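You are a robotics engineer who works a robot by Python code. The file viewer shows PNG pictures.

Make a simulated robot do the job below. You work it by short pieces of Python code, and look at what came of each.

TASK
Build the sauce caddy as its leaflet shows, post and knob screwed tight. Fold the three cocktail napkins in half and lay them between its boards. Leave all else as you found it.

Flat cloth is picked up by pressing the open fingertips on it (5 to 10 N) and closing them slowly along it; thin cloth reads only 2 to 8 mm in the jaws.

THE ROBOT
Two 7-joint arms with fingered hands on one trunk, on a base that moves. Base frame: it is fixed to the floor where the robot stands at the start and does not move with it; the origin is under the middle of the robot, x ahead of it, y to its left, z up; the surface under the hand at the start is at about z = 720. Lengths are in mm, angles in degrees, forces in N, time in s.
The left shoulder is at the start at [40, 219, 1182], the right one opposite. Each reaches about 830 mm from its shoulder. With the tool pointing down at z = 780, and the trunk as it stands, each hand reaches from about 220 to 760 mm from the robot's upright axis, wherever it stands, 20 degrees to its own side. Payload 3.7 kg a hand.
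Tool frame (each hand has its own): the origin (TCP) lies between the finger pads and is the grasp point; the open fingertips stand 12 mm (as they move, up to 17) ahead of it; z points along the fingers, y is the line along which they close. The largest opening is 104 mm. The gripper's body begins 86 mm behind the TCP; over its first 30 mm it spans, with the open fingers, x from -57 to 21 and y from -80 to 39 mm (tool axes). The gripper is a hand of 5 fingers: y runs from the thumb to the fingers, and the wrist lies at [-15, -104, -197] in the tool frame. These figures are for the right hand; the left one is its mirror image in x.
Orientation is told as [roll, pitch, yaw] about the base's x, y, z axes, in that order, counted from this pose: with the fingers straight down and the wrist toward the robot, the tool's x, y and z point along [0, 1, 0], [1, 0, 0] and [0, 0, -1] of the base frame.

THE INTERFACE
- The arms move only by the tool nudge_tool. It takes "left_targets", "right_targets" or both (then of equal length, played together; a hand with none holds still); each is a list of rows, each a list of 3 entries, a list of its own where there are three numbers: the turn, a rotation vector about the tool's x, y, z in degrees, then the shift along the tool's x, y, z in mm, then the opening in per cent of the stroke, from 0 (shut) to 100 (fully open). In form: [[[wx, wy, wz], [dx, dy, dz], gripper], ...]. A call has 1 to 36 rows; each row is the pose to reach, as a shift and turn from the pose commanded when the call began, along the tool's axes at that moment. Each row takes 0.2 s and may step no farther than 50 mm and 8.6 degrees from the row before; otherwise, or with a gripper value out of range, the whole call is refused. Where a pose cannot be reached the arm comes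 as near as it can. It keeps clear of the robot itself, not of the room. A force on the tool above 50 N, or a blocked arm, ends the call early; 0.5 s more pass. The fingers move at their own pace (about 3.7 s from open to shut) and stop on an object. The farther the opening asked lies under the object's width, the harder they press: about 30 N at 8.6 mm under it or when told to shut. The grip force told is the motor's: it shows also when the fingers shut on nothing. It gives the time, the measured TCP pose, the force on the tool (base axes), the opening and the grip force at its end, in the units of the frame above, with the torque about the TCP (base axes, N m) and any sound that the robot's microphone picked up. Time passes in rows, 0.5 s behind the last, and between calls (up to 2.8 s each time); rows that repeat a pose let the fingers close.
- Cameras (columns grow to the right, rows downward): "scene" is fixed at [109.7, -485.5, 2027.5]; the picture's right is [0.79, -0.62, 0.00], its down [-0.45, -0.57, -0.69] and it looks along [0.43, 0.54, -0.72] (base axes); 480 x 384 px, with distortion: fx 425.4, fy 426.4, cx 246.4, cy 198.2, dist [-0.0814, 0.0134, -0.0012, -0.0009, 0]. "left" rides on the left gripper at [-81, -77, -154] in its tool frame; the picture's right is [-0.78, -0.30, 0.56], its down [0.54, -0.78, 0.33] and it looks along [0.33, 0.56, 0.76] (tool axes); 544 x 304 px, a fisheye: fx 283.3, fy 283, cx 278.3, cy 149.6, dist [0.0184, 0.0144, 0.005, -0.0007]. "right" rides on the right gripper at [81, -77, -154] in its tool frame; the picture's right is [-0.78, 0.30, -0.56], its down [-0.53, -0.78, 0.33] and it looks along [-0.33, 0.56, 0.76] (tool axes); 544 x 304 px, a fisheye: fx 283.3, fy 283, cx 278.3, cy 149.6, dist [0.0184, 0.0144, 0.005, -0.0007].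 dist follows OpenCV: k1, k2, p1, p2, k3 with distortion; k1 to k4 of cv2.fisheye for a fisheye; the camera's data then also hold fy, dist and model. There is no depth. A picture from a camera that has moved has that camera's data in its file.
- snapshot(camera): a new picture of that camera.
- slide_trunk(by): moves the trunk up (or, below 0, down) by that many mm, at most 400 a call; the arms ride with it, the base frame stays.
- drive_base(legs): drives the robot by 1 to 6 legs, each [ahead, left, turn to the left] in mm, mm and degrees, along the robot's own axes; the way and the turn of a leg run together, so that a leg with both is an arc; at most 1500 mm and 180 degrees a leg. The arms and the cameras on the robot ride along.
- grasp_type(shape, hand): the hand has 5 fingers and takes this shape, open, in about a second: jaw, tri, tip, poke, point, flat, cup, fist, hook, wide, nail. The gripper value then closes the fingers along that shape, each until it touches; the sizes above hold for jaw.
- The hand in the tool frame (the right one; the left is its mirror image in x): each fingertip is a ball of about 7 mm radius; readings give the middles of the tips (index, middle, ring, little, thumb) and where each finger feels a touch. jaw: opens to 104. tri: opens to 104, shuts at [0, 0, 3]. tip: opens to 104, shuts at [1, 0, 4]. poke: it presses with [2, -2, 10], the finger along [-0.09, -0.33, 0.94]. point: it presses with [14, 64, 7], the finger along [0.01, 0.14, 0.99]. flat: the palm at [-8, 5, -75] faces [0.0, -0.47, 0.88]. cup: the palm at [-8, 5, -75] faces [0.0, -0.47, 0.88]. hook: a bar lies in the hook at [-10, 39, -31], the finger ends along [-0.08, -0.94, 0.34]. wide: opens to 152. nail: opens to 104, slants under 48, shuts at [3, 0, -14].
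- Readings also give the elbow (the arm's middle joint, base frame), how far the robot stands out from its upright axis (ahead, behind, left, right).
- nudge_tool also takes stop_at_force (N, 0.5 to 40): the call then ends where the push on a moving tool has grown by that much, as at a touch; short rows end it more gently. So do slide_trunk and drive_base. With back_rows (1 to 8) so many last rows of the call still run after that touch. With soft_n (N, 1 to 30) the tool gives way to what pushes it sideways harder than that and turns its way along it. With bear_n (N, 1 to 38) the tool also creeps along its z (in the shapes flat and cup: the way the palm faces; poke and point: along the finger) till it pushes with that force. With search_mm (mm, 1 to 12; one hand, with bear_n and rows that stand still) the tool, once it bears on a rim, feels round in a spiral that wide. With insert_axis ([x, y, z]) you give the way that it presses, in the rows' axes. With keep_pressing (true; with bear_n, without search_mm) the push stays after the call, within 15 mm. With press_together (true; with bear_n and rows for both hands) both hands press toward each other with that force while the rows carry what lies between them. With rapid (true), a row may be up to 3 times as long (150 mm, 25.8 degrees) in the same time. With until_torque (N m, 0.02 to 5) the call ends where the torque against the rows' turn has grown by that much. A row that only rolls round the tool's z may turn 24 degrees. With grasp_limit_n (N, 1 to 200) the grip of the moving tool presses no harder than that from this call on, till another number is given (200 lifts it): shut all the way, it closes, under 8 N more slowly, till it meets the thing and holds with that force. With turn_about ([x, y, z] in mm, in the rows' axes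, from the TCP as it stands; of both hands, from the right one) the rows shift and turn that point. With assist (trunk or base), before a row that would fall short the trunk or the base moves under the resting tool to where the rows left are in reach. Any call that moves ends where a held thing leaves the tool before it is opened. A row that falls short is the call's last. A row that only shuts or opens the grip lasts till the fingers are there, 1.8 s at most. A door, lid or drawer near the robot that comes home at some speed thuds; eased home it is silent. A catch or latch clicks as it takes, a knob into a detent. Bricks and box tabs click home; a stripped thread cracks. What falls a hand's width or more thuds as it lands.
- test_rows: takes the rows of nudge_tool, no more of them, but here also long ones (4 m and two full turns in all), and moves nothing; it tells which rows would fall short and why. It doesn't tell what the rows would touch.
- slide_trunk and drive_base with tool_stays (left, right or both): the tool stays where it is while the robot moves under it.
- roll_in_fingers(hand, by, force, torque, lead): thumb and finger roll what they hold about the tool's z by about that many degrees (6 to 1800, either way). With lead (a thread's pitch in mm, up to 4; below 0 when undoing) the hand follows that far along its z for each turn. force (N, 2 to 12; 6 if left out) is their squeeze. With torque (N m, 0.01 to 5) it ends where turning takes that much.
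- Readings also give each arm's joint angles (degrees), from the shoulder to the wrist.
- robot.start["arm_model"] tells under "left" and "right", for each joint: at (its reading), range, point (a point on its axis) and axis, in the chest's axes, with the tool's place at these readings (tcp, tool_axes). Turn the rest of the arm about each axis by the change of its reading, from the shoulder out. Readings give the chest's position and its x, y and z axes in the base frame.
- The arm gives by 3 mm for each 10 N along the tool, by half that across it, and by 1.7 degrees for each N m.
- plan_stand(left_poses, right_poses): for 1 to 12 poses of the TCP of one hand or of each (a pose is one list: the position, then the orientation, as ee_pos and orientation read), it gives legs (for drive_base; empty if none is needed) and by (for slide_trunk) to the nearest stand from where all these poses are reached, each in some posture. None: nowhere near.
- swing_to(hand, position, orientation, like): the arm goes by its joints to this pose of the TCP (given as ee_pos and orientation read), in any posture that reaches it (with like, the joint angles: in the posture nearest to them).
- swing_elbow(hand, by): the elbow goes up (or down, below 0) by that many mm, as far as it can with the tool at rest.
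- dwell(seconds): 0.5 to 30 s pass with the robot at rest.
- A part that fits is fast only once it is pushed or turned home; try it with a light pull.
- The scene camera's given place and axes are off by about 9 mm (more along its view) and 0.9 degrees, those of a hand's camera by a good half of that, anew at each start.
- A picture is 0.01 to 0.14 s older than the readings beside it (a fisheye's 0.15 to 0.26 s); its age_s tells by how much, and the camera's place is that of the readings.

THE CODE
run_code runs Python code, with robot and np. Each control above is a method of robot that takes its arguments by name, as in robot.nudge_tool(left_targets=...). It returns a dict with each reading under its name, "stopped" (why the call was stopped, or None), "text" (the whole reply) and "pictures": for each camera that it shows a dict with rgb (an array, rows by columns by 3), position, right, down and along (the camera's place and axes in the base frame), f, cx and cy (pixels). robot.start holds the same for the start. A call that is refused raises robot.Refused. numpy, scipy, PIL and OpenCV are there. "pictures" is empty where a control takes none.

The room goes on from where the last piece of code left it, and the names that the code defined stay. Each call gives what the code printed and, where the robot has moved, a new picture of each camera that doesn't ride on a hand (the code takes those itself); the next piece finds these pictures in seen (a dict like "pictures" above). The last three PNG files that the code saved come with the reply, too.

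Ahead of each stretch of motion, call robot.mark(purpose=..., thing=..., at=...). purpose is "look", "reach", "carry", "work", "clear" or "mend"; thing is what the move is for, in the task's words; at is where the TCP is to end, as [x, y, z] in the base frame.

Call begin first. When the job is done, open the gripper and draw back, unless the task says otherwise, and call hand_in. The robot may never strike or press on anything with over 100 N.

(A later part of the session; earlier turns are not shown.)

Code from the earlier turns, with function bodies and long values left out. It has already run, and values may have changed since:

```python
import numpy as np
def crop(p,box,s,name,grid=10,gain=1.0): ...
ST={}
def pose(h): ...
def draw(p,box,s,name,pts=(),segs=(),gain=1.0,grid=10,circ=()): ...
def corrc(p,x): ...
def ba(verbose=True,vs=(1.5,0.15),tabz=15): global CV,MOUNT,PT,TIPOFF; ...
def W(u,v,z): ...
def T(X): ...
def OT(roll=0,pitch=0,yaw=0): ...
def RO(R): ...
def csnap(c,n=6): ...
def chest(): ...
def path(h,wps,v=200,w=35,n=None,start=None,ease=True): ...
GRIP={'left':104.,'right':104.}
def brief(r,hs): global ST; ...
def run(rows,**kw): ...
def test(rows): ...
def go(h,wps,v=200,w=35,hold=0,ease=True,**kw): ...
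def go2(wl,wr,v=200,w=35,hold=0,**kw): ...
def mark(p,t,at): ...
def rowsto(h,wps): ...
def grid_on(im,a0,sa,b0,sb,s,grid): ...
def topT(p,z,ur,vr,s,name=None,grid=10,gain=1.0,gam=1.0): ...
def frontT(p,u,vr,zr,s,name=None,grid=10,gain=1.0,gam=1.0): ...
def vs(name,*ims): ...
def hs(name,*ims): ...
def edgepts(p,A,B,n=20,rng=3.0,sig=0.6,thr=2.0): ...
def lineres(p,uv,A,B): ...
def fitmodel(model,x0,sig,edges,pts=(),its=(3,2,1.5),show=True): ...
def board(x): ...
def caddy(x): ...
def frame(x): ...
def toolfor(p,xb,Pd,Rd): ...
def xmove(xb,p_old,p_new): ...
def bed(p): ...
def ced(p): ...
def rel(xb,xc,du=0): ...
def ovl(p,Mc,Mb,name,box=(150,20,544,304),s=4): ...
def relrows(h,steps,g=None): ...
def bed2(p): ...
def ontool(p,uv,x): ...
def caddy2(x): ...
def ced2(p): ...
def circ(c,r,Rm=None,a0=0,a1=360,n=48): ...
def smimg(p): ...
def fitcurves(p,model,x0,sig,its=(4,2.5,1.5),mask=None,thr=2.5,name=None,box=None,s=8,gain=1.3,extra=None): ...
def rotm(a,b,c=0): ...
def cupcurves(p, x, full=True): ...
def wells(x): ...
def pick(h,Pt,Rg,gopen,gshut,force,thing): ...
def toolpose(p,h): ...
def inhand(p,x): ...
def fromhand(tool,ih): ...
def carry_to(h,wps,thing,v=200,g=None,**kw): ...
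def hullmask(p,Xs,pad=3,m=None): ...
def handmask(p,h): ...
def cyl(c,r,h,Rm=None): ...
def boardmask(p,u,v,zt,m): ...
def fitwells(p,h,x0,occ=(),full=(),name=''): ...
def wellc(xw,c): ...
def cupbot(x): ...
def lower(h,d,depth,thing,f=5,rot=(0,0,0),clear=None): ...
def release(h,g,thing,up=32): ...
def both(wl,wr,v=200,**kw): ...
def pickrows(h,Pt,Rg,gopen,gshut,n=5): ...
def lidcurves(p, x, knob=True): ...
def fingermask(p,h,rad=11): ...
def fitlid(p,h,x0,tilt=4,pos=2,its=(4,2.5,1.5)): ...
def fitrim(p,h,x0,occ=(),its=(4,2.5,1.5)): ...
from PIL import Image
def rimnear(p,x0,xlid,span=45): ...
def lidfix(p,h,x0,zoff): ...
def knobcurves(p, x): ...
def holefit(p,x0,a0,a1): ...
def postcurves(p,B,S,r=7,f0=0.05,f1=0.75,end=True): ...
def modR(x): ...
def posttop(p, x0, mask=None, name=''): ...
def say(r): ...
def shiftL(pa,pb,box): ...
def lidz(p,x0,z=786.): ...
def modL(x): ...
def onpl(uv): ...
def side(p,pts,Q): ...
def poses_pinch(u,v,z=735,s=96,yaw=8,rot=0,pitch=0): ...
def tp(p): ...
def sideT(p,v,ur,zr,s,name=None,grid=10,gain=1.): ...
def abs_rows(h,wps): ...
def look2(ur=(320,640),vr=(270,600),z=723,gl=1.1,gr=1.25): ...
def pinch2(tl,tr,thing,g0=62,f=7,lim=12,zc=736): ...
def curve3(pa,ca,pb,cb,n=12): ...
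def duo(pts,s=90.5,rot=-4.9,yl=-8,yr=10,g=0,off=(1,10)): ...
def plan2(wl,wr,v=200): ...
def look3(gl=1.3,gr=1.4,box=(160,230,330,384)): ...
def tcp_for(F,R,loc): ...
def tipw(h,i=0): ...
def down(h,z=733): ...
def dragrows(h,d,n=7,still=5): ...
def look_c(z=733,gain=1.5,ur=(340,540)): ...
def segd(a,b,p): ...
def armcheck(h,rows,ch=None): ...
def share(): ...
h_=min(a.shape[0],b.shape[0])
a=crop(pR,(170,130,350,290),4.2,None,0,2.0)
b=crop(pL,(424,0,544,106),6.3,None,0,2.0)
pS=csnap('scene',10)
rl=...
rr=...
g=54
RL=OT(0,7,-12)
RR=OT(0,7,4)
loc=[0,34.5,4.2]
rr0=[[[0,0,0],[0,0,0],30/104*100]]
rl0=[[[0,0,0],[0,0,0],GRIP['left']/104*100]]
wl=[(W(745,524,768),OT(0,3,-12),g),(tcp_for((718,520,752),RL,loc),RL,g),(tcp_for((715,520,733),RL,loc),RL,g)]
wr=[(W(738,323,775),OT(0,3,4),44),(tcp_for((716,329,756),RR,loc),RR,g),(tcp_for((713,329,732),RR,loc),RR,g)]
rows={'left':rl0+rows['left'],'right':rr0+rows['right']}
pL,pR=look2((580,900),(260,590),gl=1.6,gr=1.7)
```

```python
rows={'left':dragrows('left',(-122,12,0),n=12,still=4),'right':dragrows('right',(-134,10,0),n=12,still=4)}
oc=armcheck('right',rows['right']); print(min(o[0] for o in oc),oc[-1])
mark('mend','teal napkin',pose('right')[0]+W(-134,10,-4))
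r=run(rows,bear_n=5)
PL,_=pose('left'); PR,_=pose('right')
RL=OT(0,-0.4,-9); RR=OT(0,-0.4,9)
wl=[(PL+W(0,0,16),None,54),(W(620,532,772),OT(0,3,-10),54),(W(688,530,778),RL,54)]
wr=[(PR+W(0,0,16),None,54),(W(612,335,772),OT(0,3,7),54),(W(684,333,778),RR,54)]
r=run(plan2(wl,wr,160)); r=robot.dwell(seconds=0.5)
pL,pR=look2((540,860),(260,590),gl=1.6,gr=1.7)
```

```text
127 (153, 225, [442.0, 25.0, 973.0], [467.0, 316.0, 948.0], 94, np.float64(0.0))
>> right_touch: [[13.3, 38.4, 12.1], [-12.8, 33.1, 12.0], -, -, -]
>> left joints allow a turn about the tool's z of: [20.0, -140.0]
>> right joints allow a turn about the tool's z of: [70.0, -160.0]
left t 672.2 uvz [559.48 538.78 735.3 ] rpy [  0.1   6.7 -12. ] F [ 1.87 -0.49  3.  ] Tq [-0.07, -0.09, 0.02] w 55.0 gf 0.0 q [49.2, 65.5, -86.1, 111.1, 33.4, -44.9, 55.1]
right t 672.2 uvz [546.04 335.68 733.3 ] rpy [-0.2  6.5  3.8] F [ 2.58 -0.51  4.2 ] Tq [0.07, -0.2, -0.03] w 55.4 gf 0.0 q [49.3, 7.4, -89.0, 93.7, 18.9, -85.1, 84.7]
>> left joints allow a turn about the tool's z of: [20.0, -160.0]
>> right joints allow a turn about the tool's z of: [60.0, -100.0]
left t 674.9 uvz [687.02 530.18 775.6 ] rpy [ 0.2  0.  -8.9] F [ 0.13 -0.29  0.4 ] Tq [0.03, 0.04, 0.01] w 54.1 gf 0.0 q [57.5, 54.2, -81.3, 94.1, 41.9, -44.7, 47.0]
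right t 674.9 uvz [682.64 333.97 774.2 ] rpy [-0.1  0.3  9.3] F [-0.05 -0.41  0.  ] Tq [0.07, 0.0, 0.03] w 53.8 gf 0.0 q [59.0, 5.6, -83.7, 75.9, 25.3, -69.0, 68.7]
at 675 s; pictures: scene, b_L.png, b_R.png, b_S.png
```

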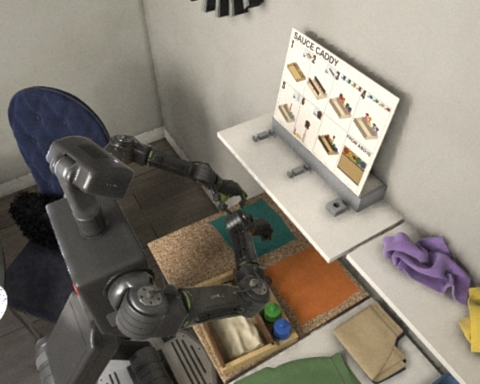

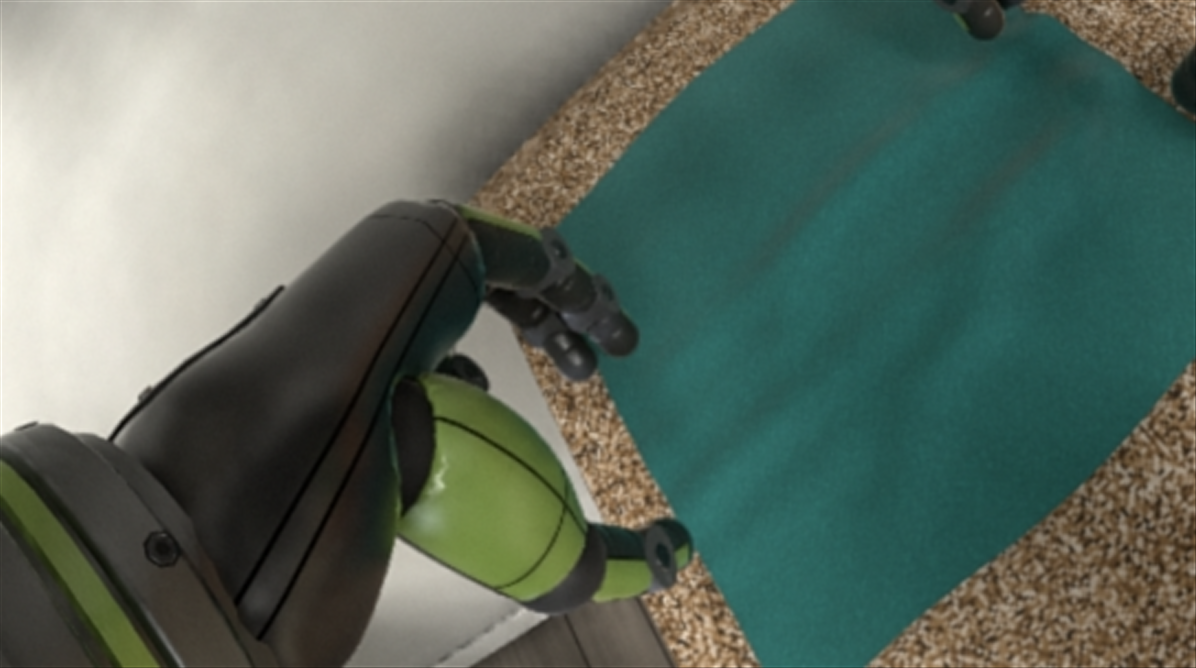

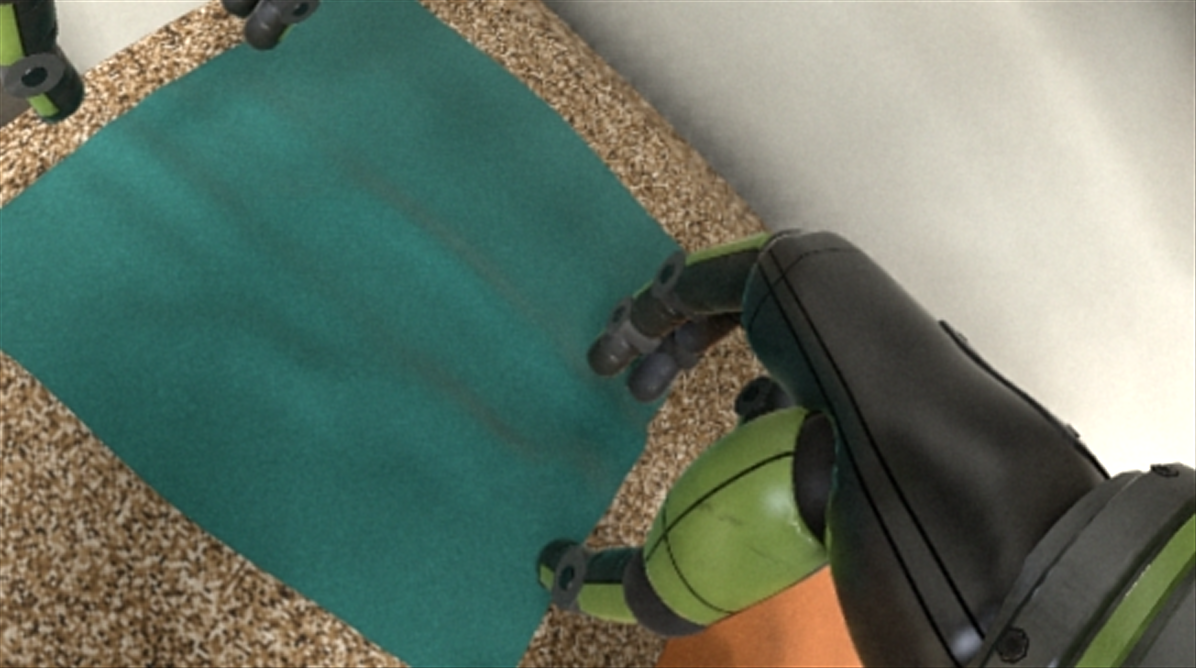

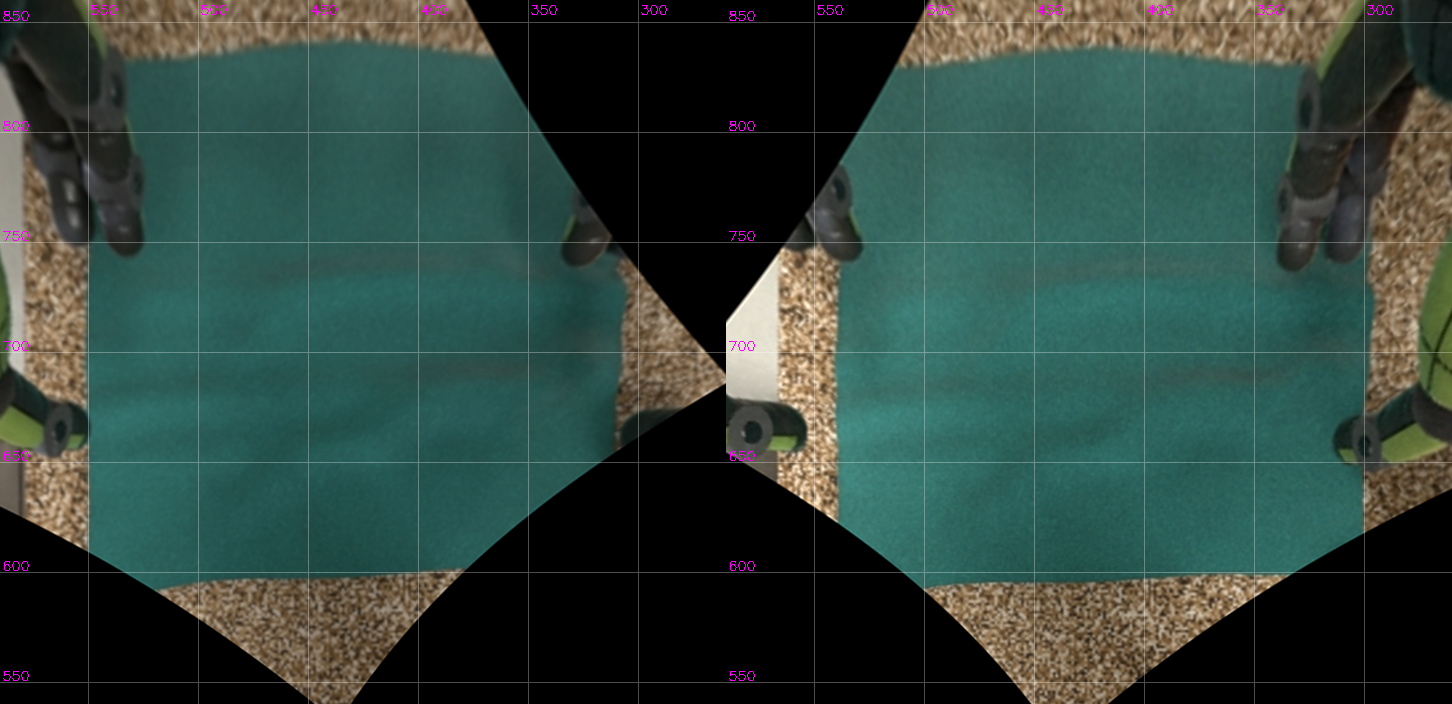

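```python
r=pinch2((711.5,521,OT(0,-0.3,-9)),(714.5,328,OT(0,-0.2,9)),'teal napkin',g0=54,f=10,lim=25)
for h in ('left','right'): print(h,[T(tipw(h,i)) for i in (0,1,4)])
pL,pR=look2((540,860),(260,590),gl=1.6,gr=1.7)
```

```text
>> left joints allow a turn about the tool's z of: [10.0, -130.0]
>> right joints allow a turn about the tool's z of: [50.0, -40.0]
left t 677.5 uvz [711.44 520.92 735.9 ] rpy [-0.  -0.4 -8.9] F [0.1  0.01 0.3 ] Tq [-0.02, 0.04, -0.01] w 54.1 gf 0.0 q [56.2, 47.5, -83.2, 83.3, 40.7, -39.2, 46.4]
right t 677.5 uvz [715.12 328.17 736.1 ] rpy [ 0.1 -0.5  8.9] F [ 0.32 -0.16  0.2 ] Tq [0.04, 0.06, 0.03] w 53.8 gf 0.1 q [57.1, 2.4, -83.5, 62.9, 24.0, -59.3, 65.5]
>> left_mean force: [0.08, 0.39, 8.4]
>> right_mean force: [0.35, -0.17, 8.5]
>> left joints allow a turn about the tool's z of: [10.0, -120.0]
>> right joints allow a turn about the tool's z of: [40.0, -40.0]
left t 681.6 uvz [714.96 520.93 727.8 ] rpy [-0.1 -0.9 -8.8] F [2.89 0.23 8.6 ] Tq [-0.05, 0.0, 0.05] w 3.5 gf 24.7 q [55.4, 46.3, -83.0, 80.9, 40.4, -37.5, 46.0]
right t 681.6 uvz [716.61 331.86 729.3 ] rpy [ 0.6 -0.9  9.1] F [ 1.09  2.74 12.2 ] Tq [0.13, 0.04, -0.01] w 4.8 gf 25.0 q [56.4, 1.3, -83.3, 60.2, 23.2, -57.2, 65.3]
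[[-6.5, -3.8, 2.5], [9.3, 3.5, 0.3], [23.7, -5.5, -64.7], [36.2, -6.4, -69.4], [2.1, -2.5, -3.2]] [[8.0, -1.0, 2.7], [-8.9, 3.6, 0.3], [-25.0, -6.5, -63.2], [-36.5, -7.4, -68.6], [1.2, -14.0, 1.0]]
left [array([710.25, 515.08, 725.25]), array([719.85, 529.58, 727.54]), array([712.77, 523.4 , 730.96])]
right [array([714.39, 339.64, 726.67]), array([721.57, 323.65, 728.96]), array([702.61, 330.85, 728.09])]
at 682 s; pictures: scene, b_L.png, b_R.png, b_S.png
```

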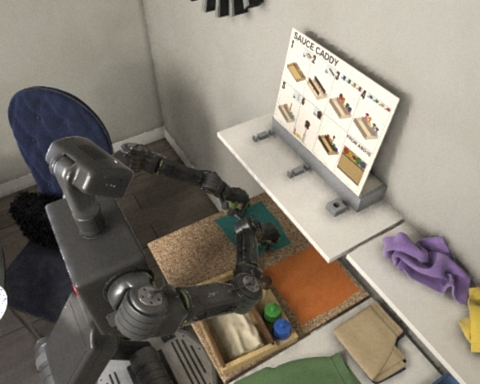

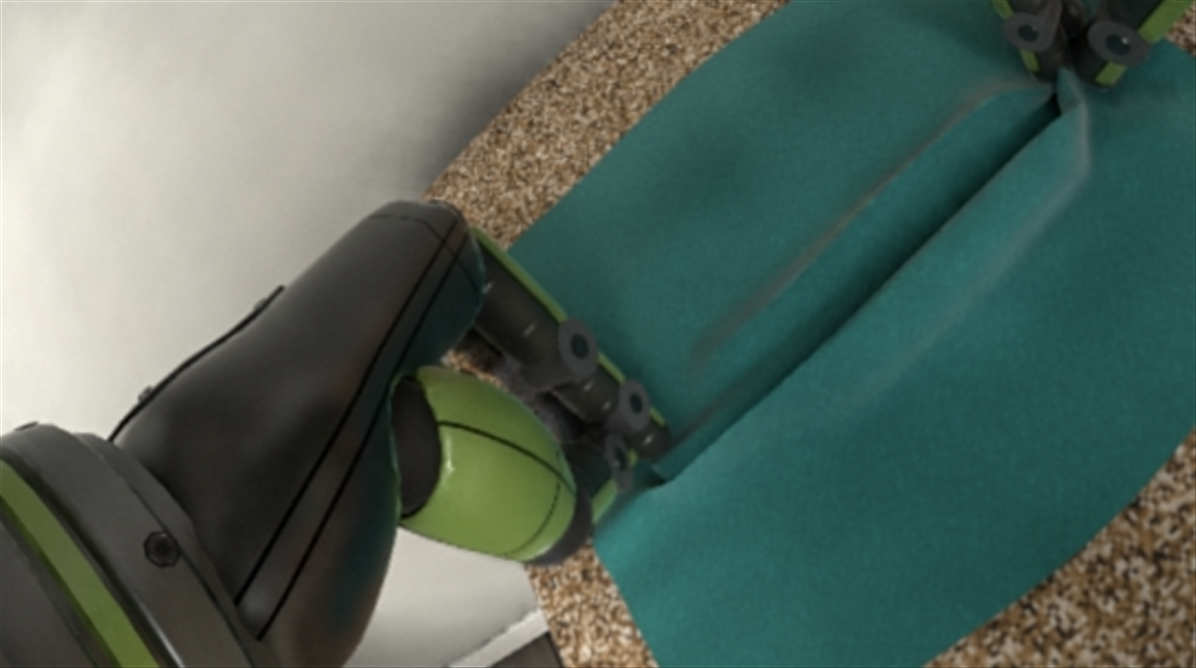

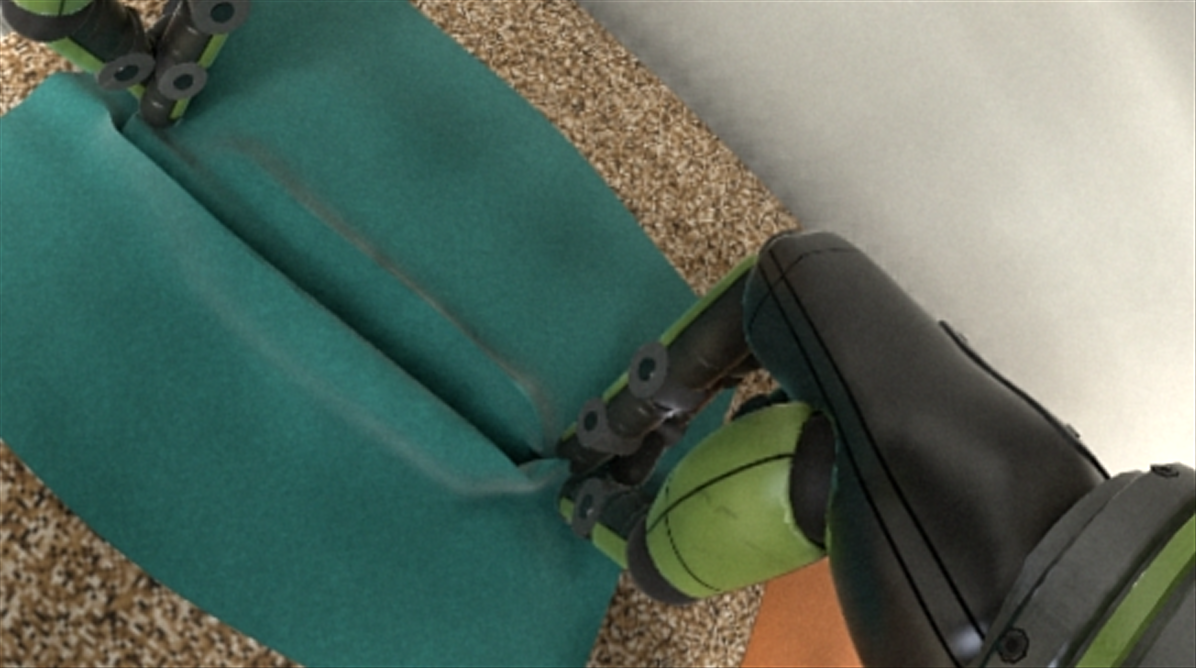

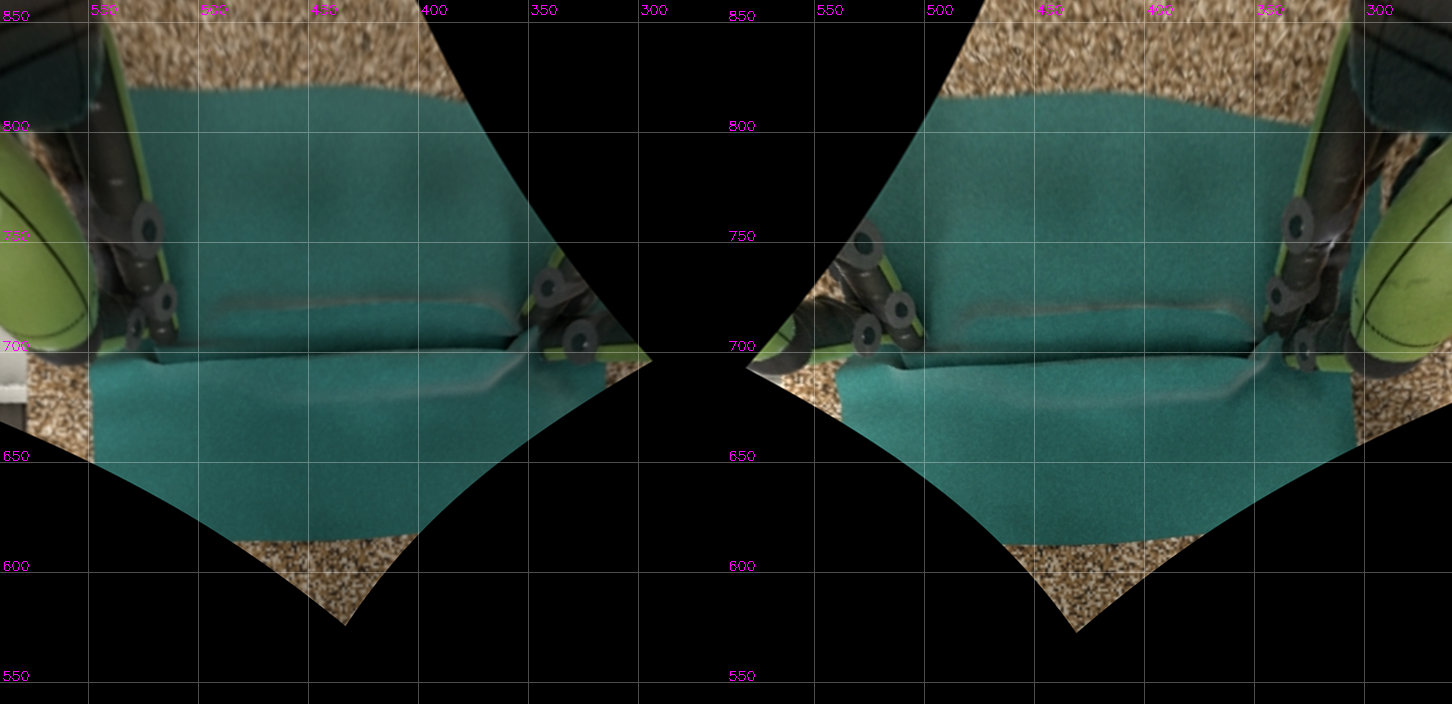

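```python
mark('carry','teal napkin',pose('right')[0]+W(0,0,35))
st=[([0,0,z],[0,0,0],0) for z in (3,8,15,24,32,38,41)]
r=run({'left':relrows('left',st),'right':relrows('right',st)})
print(ST['left_fingertips'],ST['right_fingertips'])
pL,pR=look2((540,860),(260,590),gl=1.6,gr=1.7)
```

```text
>> left joints allow a turn about the tool's z of: [20.0, -130.0]
>> right joints allow a turn about the tool's z of: [50.0, -80.0]
>> stopped in row 5 (left hand): the held thing left the tool; the commanded pose is now the measured one
left t 683.5 uvz [711.06 520.78 750.7 ] rpy [ 0.  -0.4 -8.8] F [-0.28 -0.23 -0.2 ] Tq [-0.01, -0.05, 0.03] w 0.0 gf 25.0 q [57.1, 48.6, -82.2, 85.5, 41.8, -41.2, 45.7]
right t 683.5 uvz [715.33 328.09 750.  ] rpy [ 0.1 -0.5  8.9] F [ 0.13 -0.29 -0.2 ] Tq [0.07, 0.01, 0.03] w 0.0 gf 24.9 q [57.7, 3.0, -82.2, 65.0, 24.4, -61.4, 64.7]
[[-6.5, -3.8, 2.5], [10.4, 3.2, 1.7], [25.0, -5.3, -66.1], [36.6, -4.8, -69.7], [2.3, -1.5, -1.8]] [[8.0, -1.0, 2.7], [-10.3, 0.5, 1.4], [-24.4, -4.2, -66.0], [-37.0, -5.3, -70.0], [1.1, -12.4, 1.6]]
at 683 s; pictures: scene, b_L.png, b_R.png, b_S.png
```

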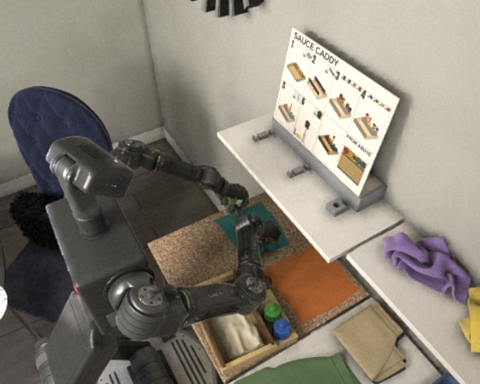

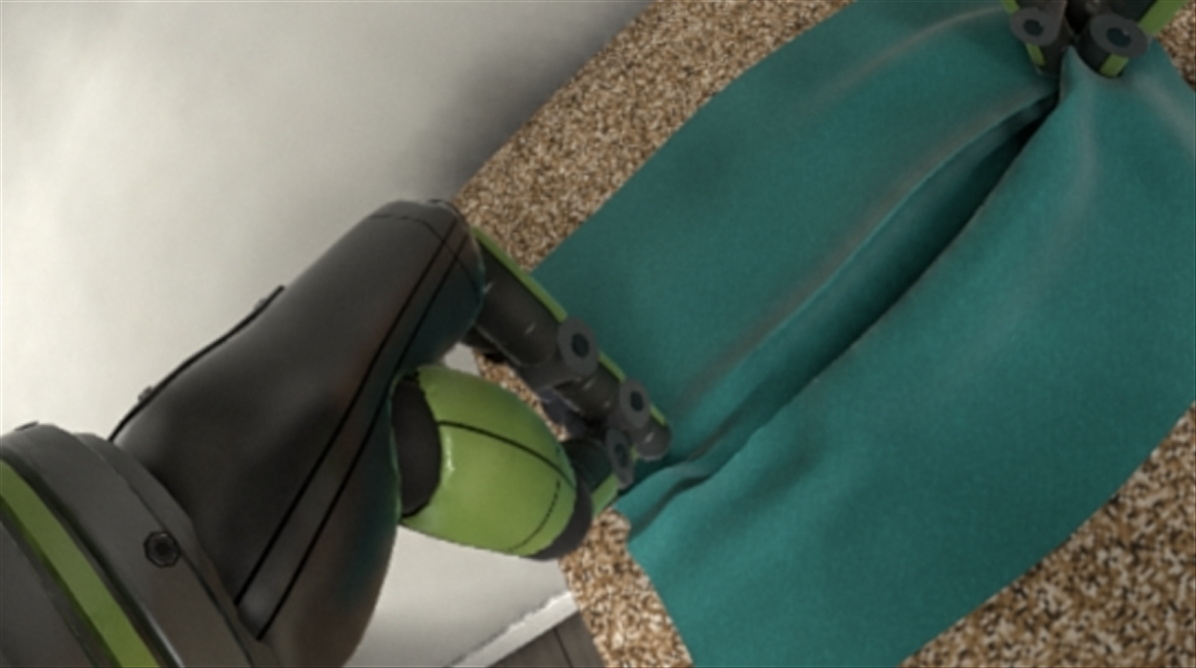

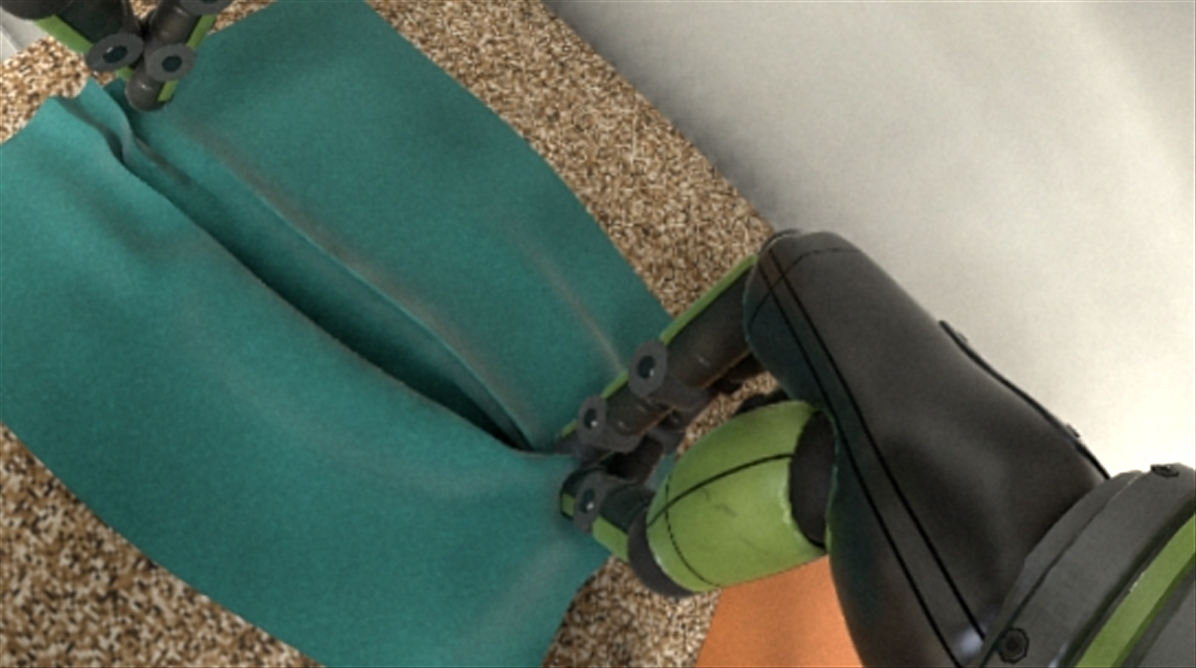

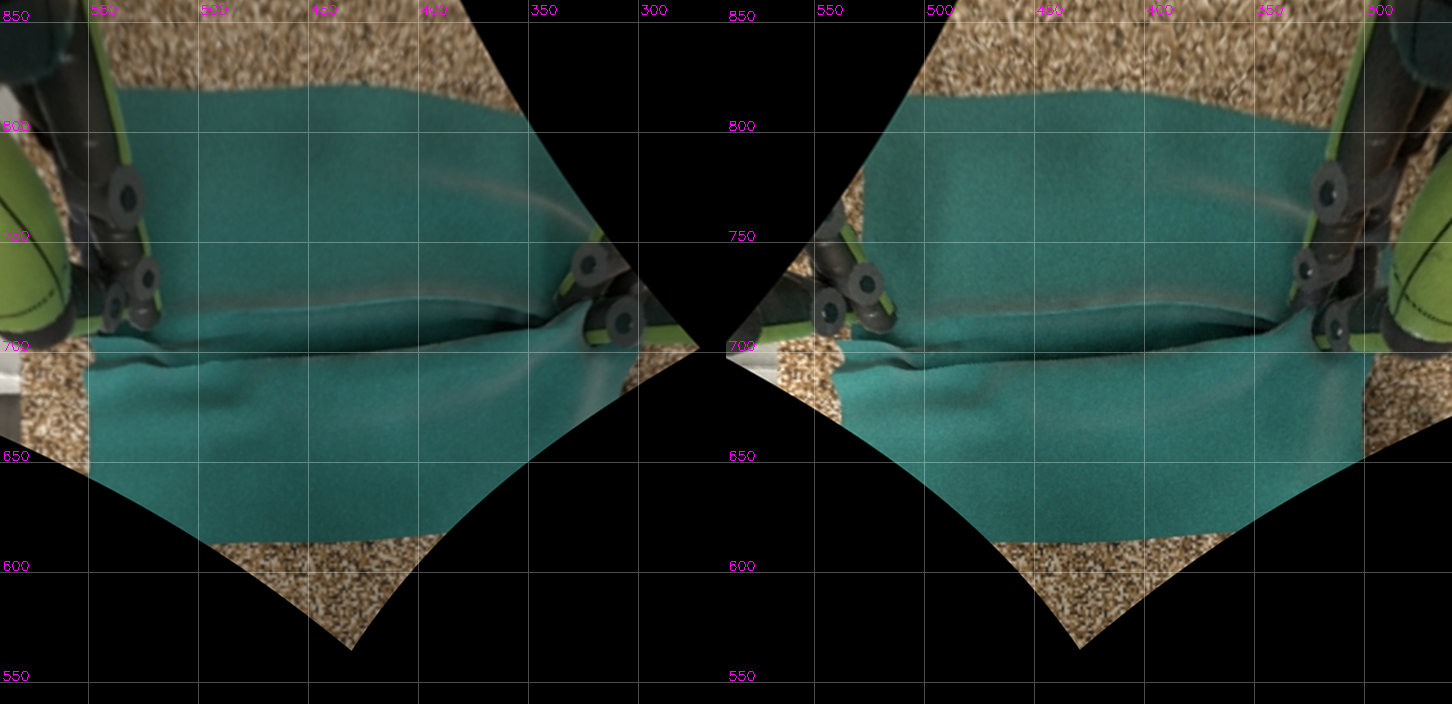

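```python
g=60
RL=OT(0,-0.3,-9)
mark('mend','teal napkin',W(713,518,729))
run({'left':[[[0,0,0],[0,0,0],0]][:0]+path('left',[(W(712,519,752),RL,40),(W(712,518,745),RL,g),(W(712,518,736),RL,g)],60)})
rows=[[[0,0,0],[0,0,0],x/104*100] for x in [g]*7+[0,0,0]]
mark('work','teal napkin',W(713,518,729))
r=run({'left':rows},bear_n=9,grasp_limit_n=16); print(ST['left_fingertips'])
pL,pR=look2((540,860),(260,590),gl=1.6,gr=1.7)
```

```text
>> left joints allow a turn about the tool's z of: [20.0, -130.0]
left t 688.3 uvz [712.38 518.01 735.8 ] rpy [-0.  -0.4 -8.9] F [ 0.12 -0.19  0.3 ] Tq [0.01, 0.03, 0.02] w 58.6 gf 0.0 q [55.6, 47.1, -82.1, 83.2, 40.4, -39.8, 46.1]
>> left_mean force: [0.2, 0.39, 7.17]
>> right_mean force: [0.21, -0.19, -0.22]
>> left joints allow a turn about the tool's z of: [10.0, -120.0]
left t 692.5 uvz [714.54 516.75 728.7 ] rpy [-0.1 -0.9 -8.9] F [ 2.49 -0.62  6.1 ] Tq [-0.05, -0.04, 0.02] w 11.5 gf 16.3 q [54.7, 46.3, -81.9, 81.7, 39.6, -38.4, 46.1]
[[-6.8, 7.2, 2.0], [8.2, 3.3, 2.0], [25.4, -6.6, -64.0], [35.6, -7.2, -70.0], [-1.7, -6.6, -1.3]]
at 693 s; pictures: scene, b_L.png, b_R.png, b_S.png
```

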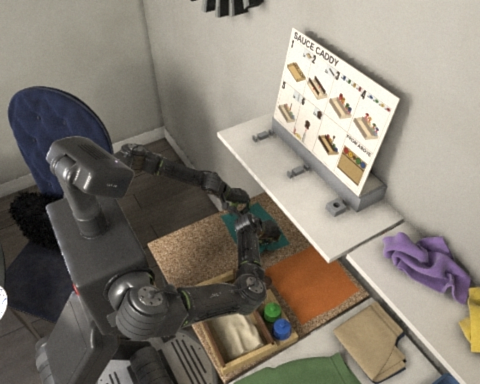

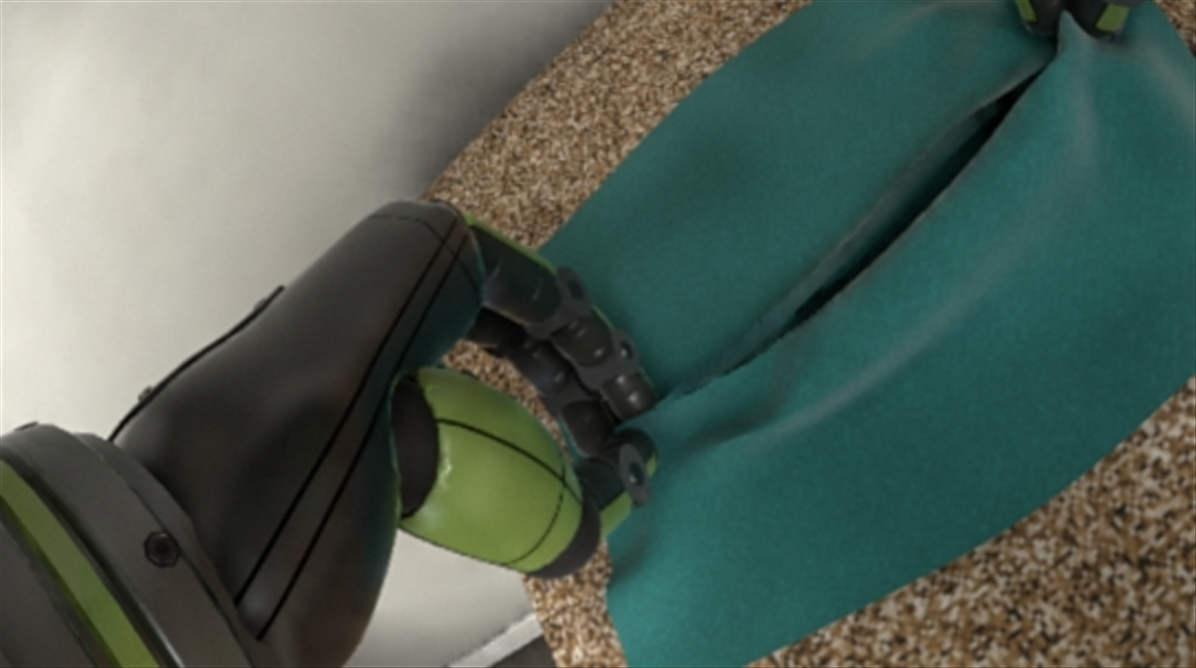

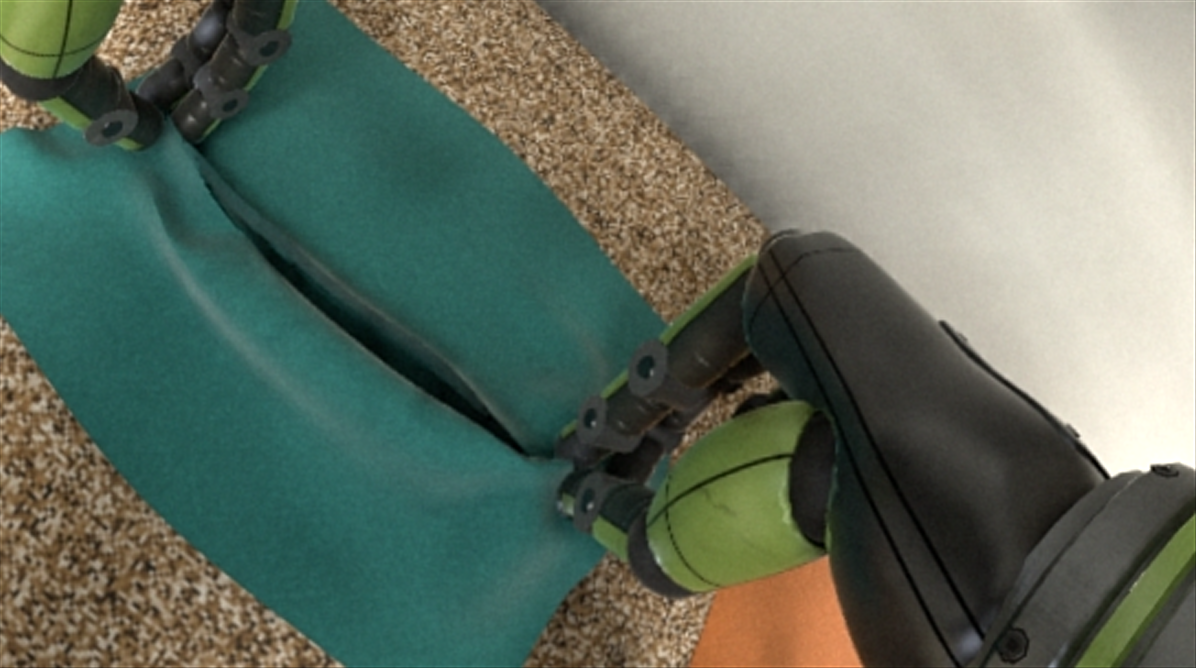

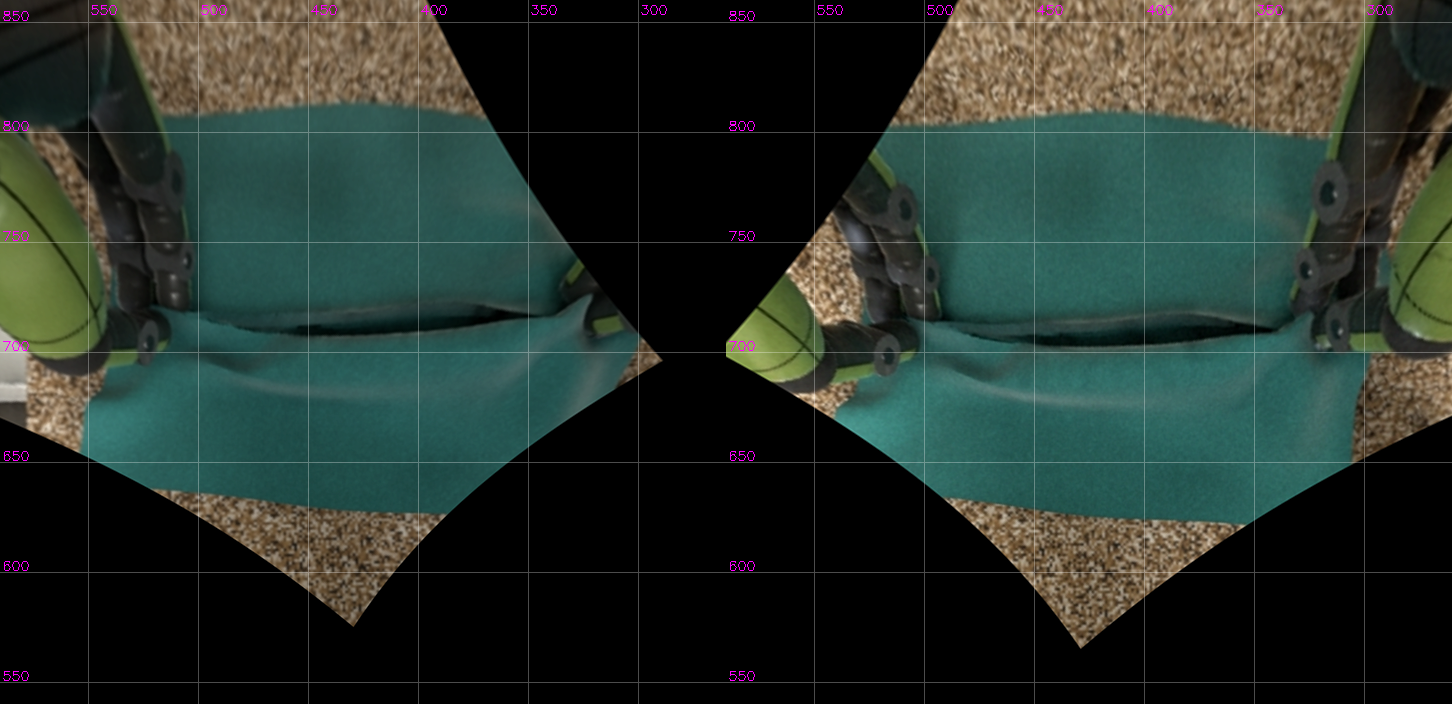

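```python
mark('carry','teal napkin',W(705,328,785))
zl=(3,8,15,24,34,44,53,59); zr=(0,0,0,3,10,20,29,35); du=(0,0,0,0,-1,-3,-5,-6)
r=run({'left':relrows('left',[([a,0,z],[0,0,0],0) for a,z in zip(du,zl)]),'right':relrows('right',[([a,0,z],[0,0,0],0) for a,z in zip(du,zr)])})
print(ST['left_fingertips'],ST['right_fingertips'])
pL,pR=look2((540,860),(260,590),gl=1.6,gr=1.7)
```

```text
>> left joints allow a turn about the tool's z of: [20.0, -140.0]
>> right joints allow a turn about the tool's z of: [60.0, -90.0]
left t 694.9 uvz [706.86 517.88 784.3 ] rpy [ 0.  -0.4 -8.8] F [ 0.12 -0.19  0.2 ] Tq [0.0, 0.03, 0.01] w 0.0 gf 15.4 q [58.7, 51.0, -79.9, 91.1, 43.5, -46.1, 45.2]
right t 694.9 uvz [709.74 328.55 785.  ] rpy [ 0.2 -0.5  8.9] F [ 0.15 -0.39 -0.1 ] Tq [0.07, 0.02, 0.04] w 0.0 gf 24.8 q [59.6, 4.9, -80.3, 71.7, 25.9, -67.2, 64.5]
[[-9.2, 5.4, 4.6], [10.0, -1.7, 2.3], [24.7, -4.5, -65.1], [37.1, -5.6, -71.5], [-4.1, -7.8, 2.6]] [[8.0, -1.0, 2.7], [-10.3, 0.5, 1.4], [-24.4, -4.2, -66.0], [-37.0, -5.3, -70.0], [1.1, -12.4, 1.6]]
at 695 s; pictures: scene, b_L.png, b_R.png, b_S.png
```

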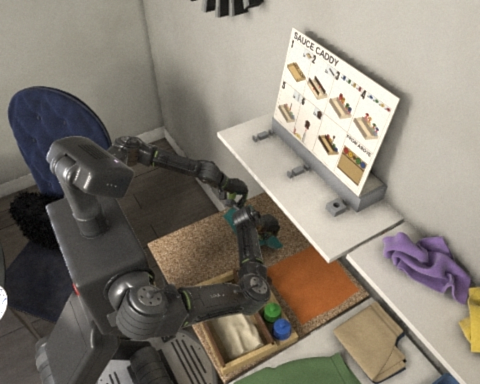

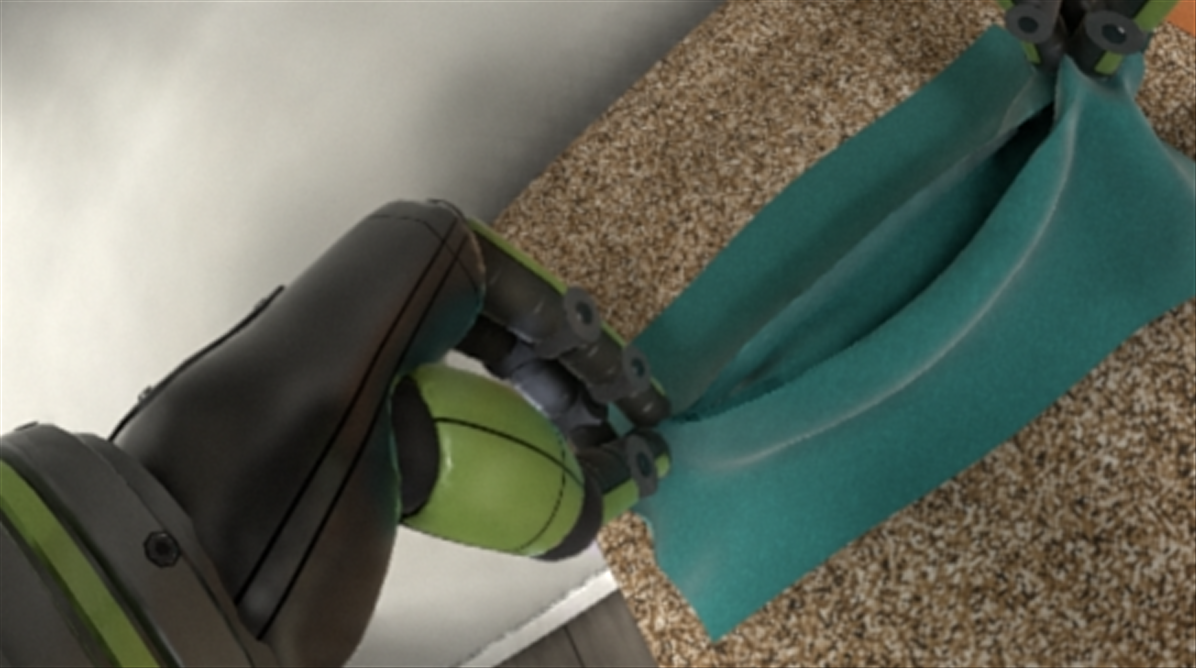

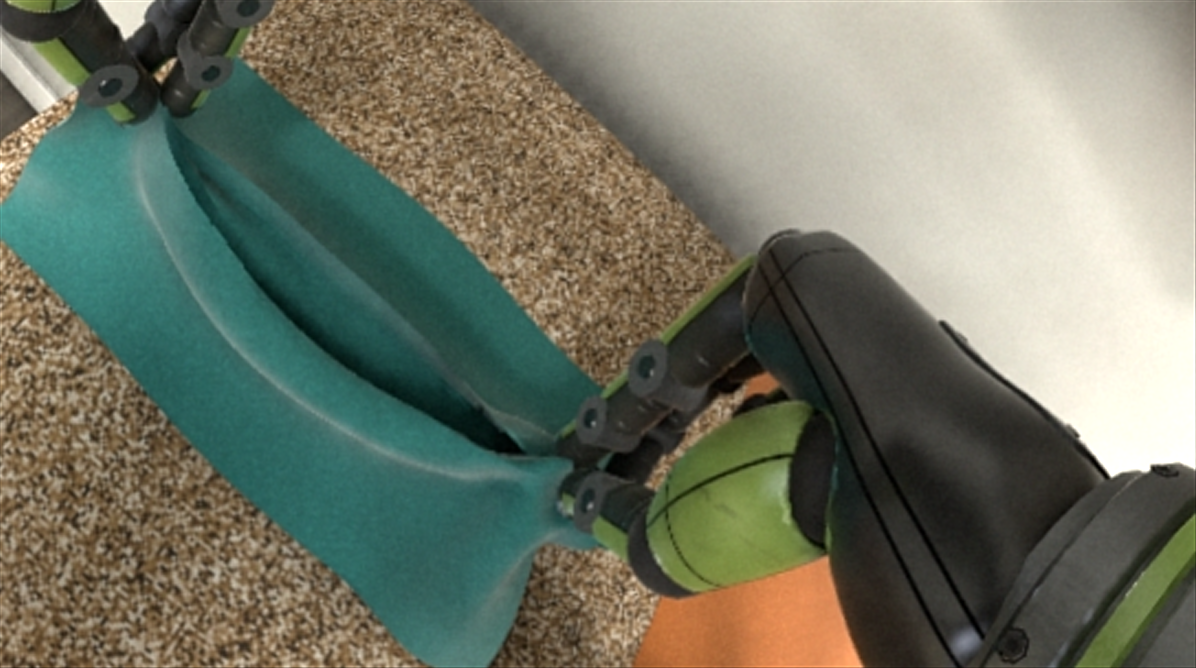

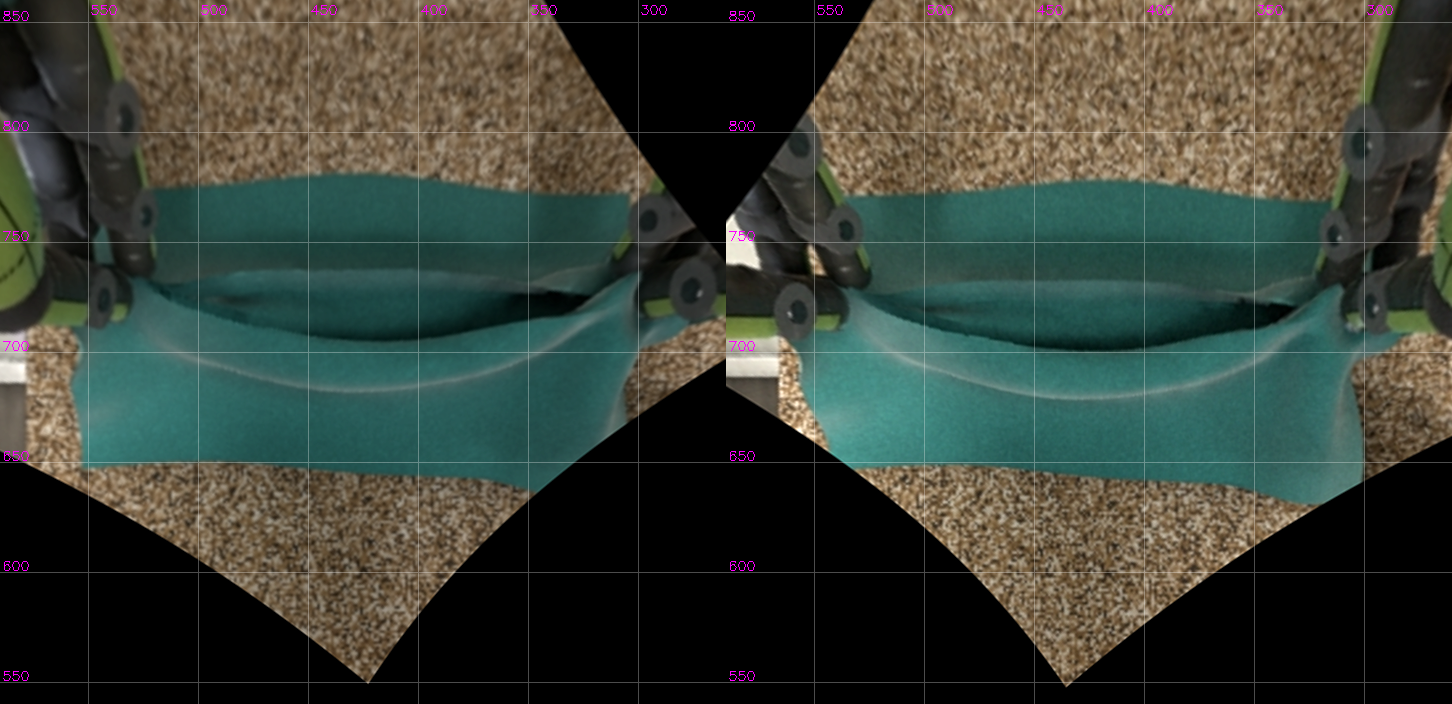

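```python
mark('carry','teal napkin',W(390,37,850))
wl,wr=duo([(680,419,822,0),(610,418,848,2),(535,410,858,5)],s=92,rot=-1,yl=-9.5,yr=8.5)
rows=plan2(wl,wr,150); t=test(rows); print(min(o[0] for o in armcheck('right',rows['right'])))
r=run(rows)
if not r['stopped']:
    r=robot.slide_trunk(by=64); brief(r,['left','right'])
    r=robot.drive_base(legs=[[-35,-53,0]]); brief(r,['left','right']); print(ST['robot x, y, heading'],ST['chest position'])
pL,pR,pS=look3(box=(130,190,330,384))
```

```text
test: every row is in reach
left fingertips at the last pose, as now bent (base frame): [[595.0, 437.0, 854.0], [594.0, 457.0, 855.0], [602.0, 471.0, 923.0], [604.0, 483.0, 929.0], [584.0, 446.0, 857.0]]
right fingertips at the last pose, as now bent (base frame): [[565.0, 262.0, 854.0], [566.0, 244.0, 856.0], [568.0, 228.0, 923.0], [567.0, 216.0, 927.0], [553.0, 255.0, 856.0]]
142
>> left joints allow a turn about the tool's z of: [220.0, -110.0]
>> right joints allow a turn about the tool's z of: [90.0, -240.0]
left t 697.1 uvz [536.94 512.61 858.8 ] rpy [ -0.8   5.  -10.6] F [ 0.35 -2.17  0.3 ] Tq [-0.03, 0.08, 0.0] w 0.0 gf 15.9 q [58.5, 73.1, -78.6, 131.3, 44.5, -61.2, 56.7]
right t 697.1 uvz [533.2  317.89 858.1 ] rpy [0.7 4.9 7.4] F [ 0.28  1.94 -0.3 ] Tq [0.09, 0.0, 0.03] w 0.0 gf 25.2 q [57.8, 11.5, -80.5, 113.5, 28.6, -100.3, 81.8]
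left t 698.6 uvz [537.55 512.58 921.7 ] rpy [ -0.8   5.  -10.6] F [-0.22 -2.44  0.1 ] Tq [-0.02, -0.01, 0.02] w 0.0 gf 15.3 q [59.9, 73.2, -80.5, 131.2, 44.3, -60.7, 57.1]
right t 698.6 uvz [533.48 318.02 920.5 ] rpy [0.7 5.  7.4] F [0.19 1.83 0.2 ] Tq [0.1, 0.02, 0.03] w 0.0 gf 24.7 q [57.6, 11.5, -80.7, 113.4, 28.5, -100.2, 81.8]
left t 700.4 uvz [502.49 457.99 923.2 ] rpy [ -0.7   4.9 -10.7] F [-0.26 -2.14  0.3 ] Tq [-0.04, 0.01, 0.0] w 0.0 gf 15.8 q [60.0, 73.2, -80.4, 131.2, 44.4, -60.7, 57.0]
right t 700.4 uvz [497.87 263.87 922.  ] rpy [0.8 4.9 7.4] F [ 0.1   1.72 -0.1 ] Tq [0.1, -0.01, 0.02] w 0.0 gf 25.2 q [57.7, 11.5, -80.6, 113.5, 28.5, -100.4, 81.8]
[141.3, 193.4, -6.5] [140.9, 195.1, 1232.1]
at 702 s; pictures: scene, b_L.png, b_R.png, b_S.png
```

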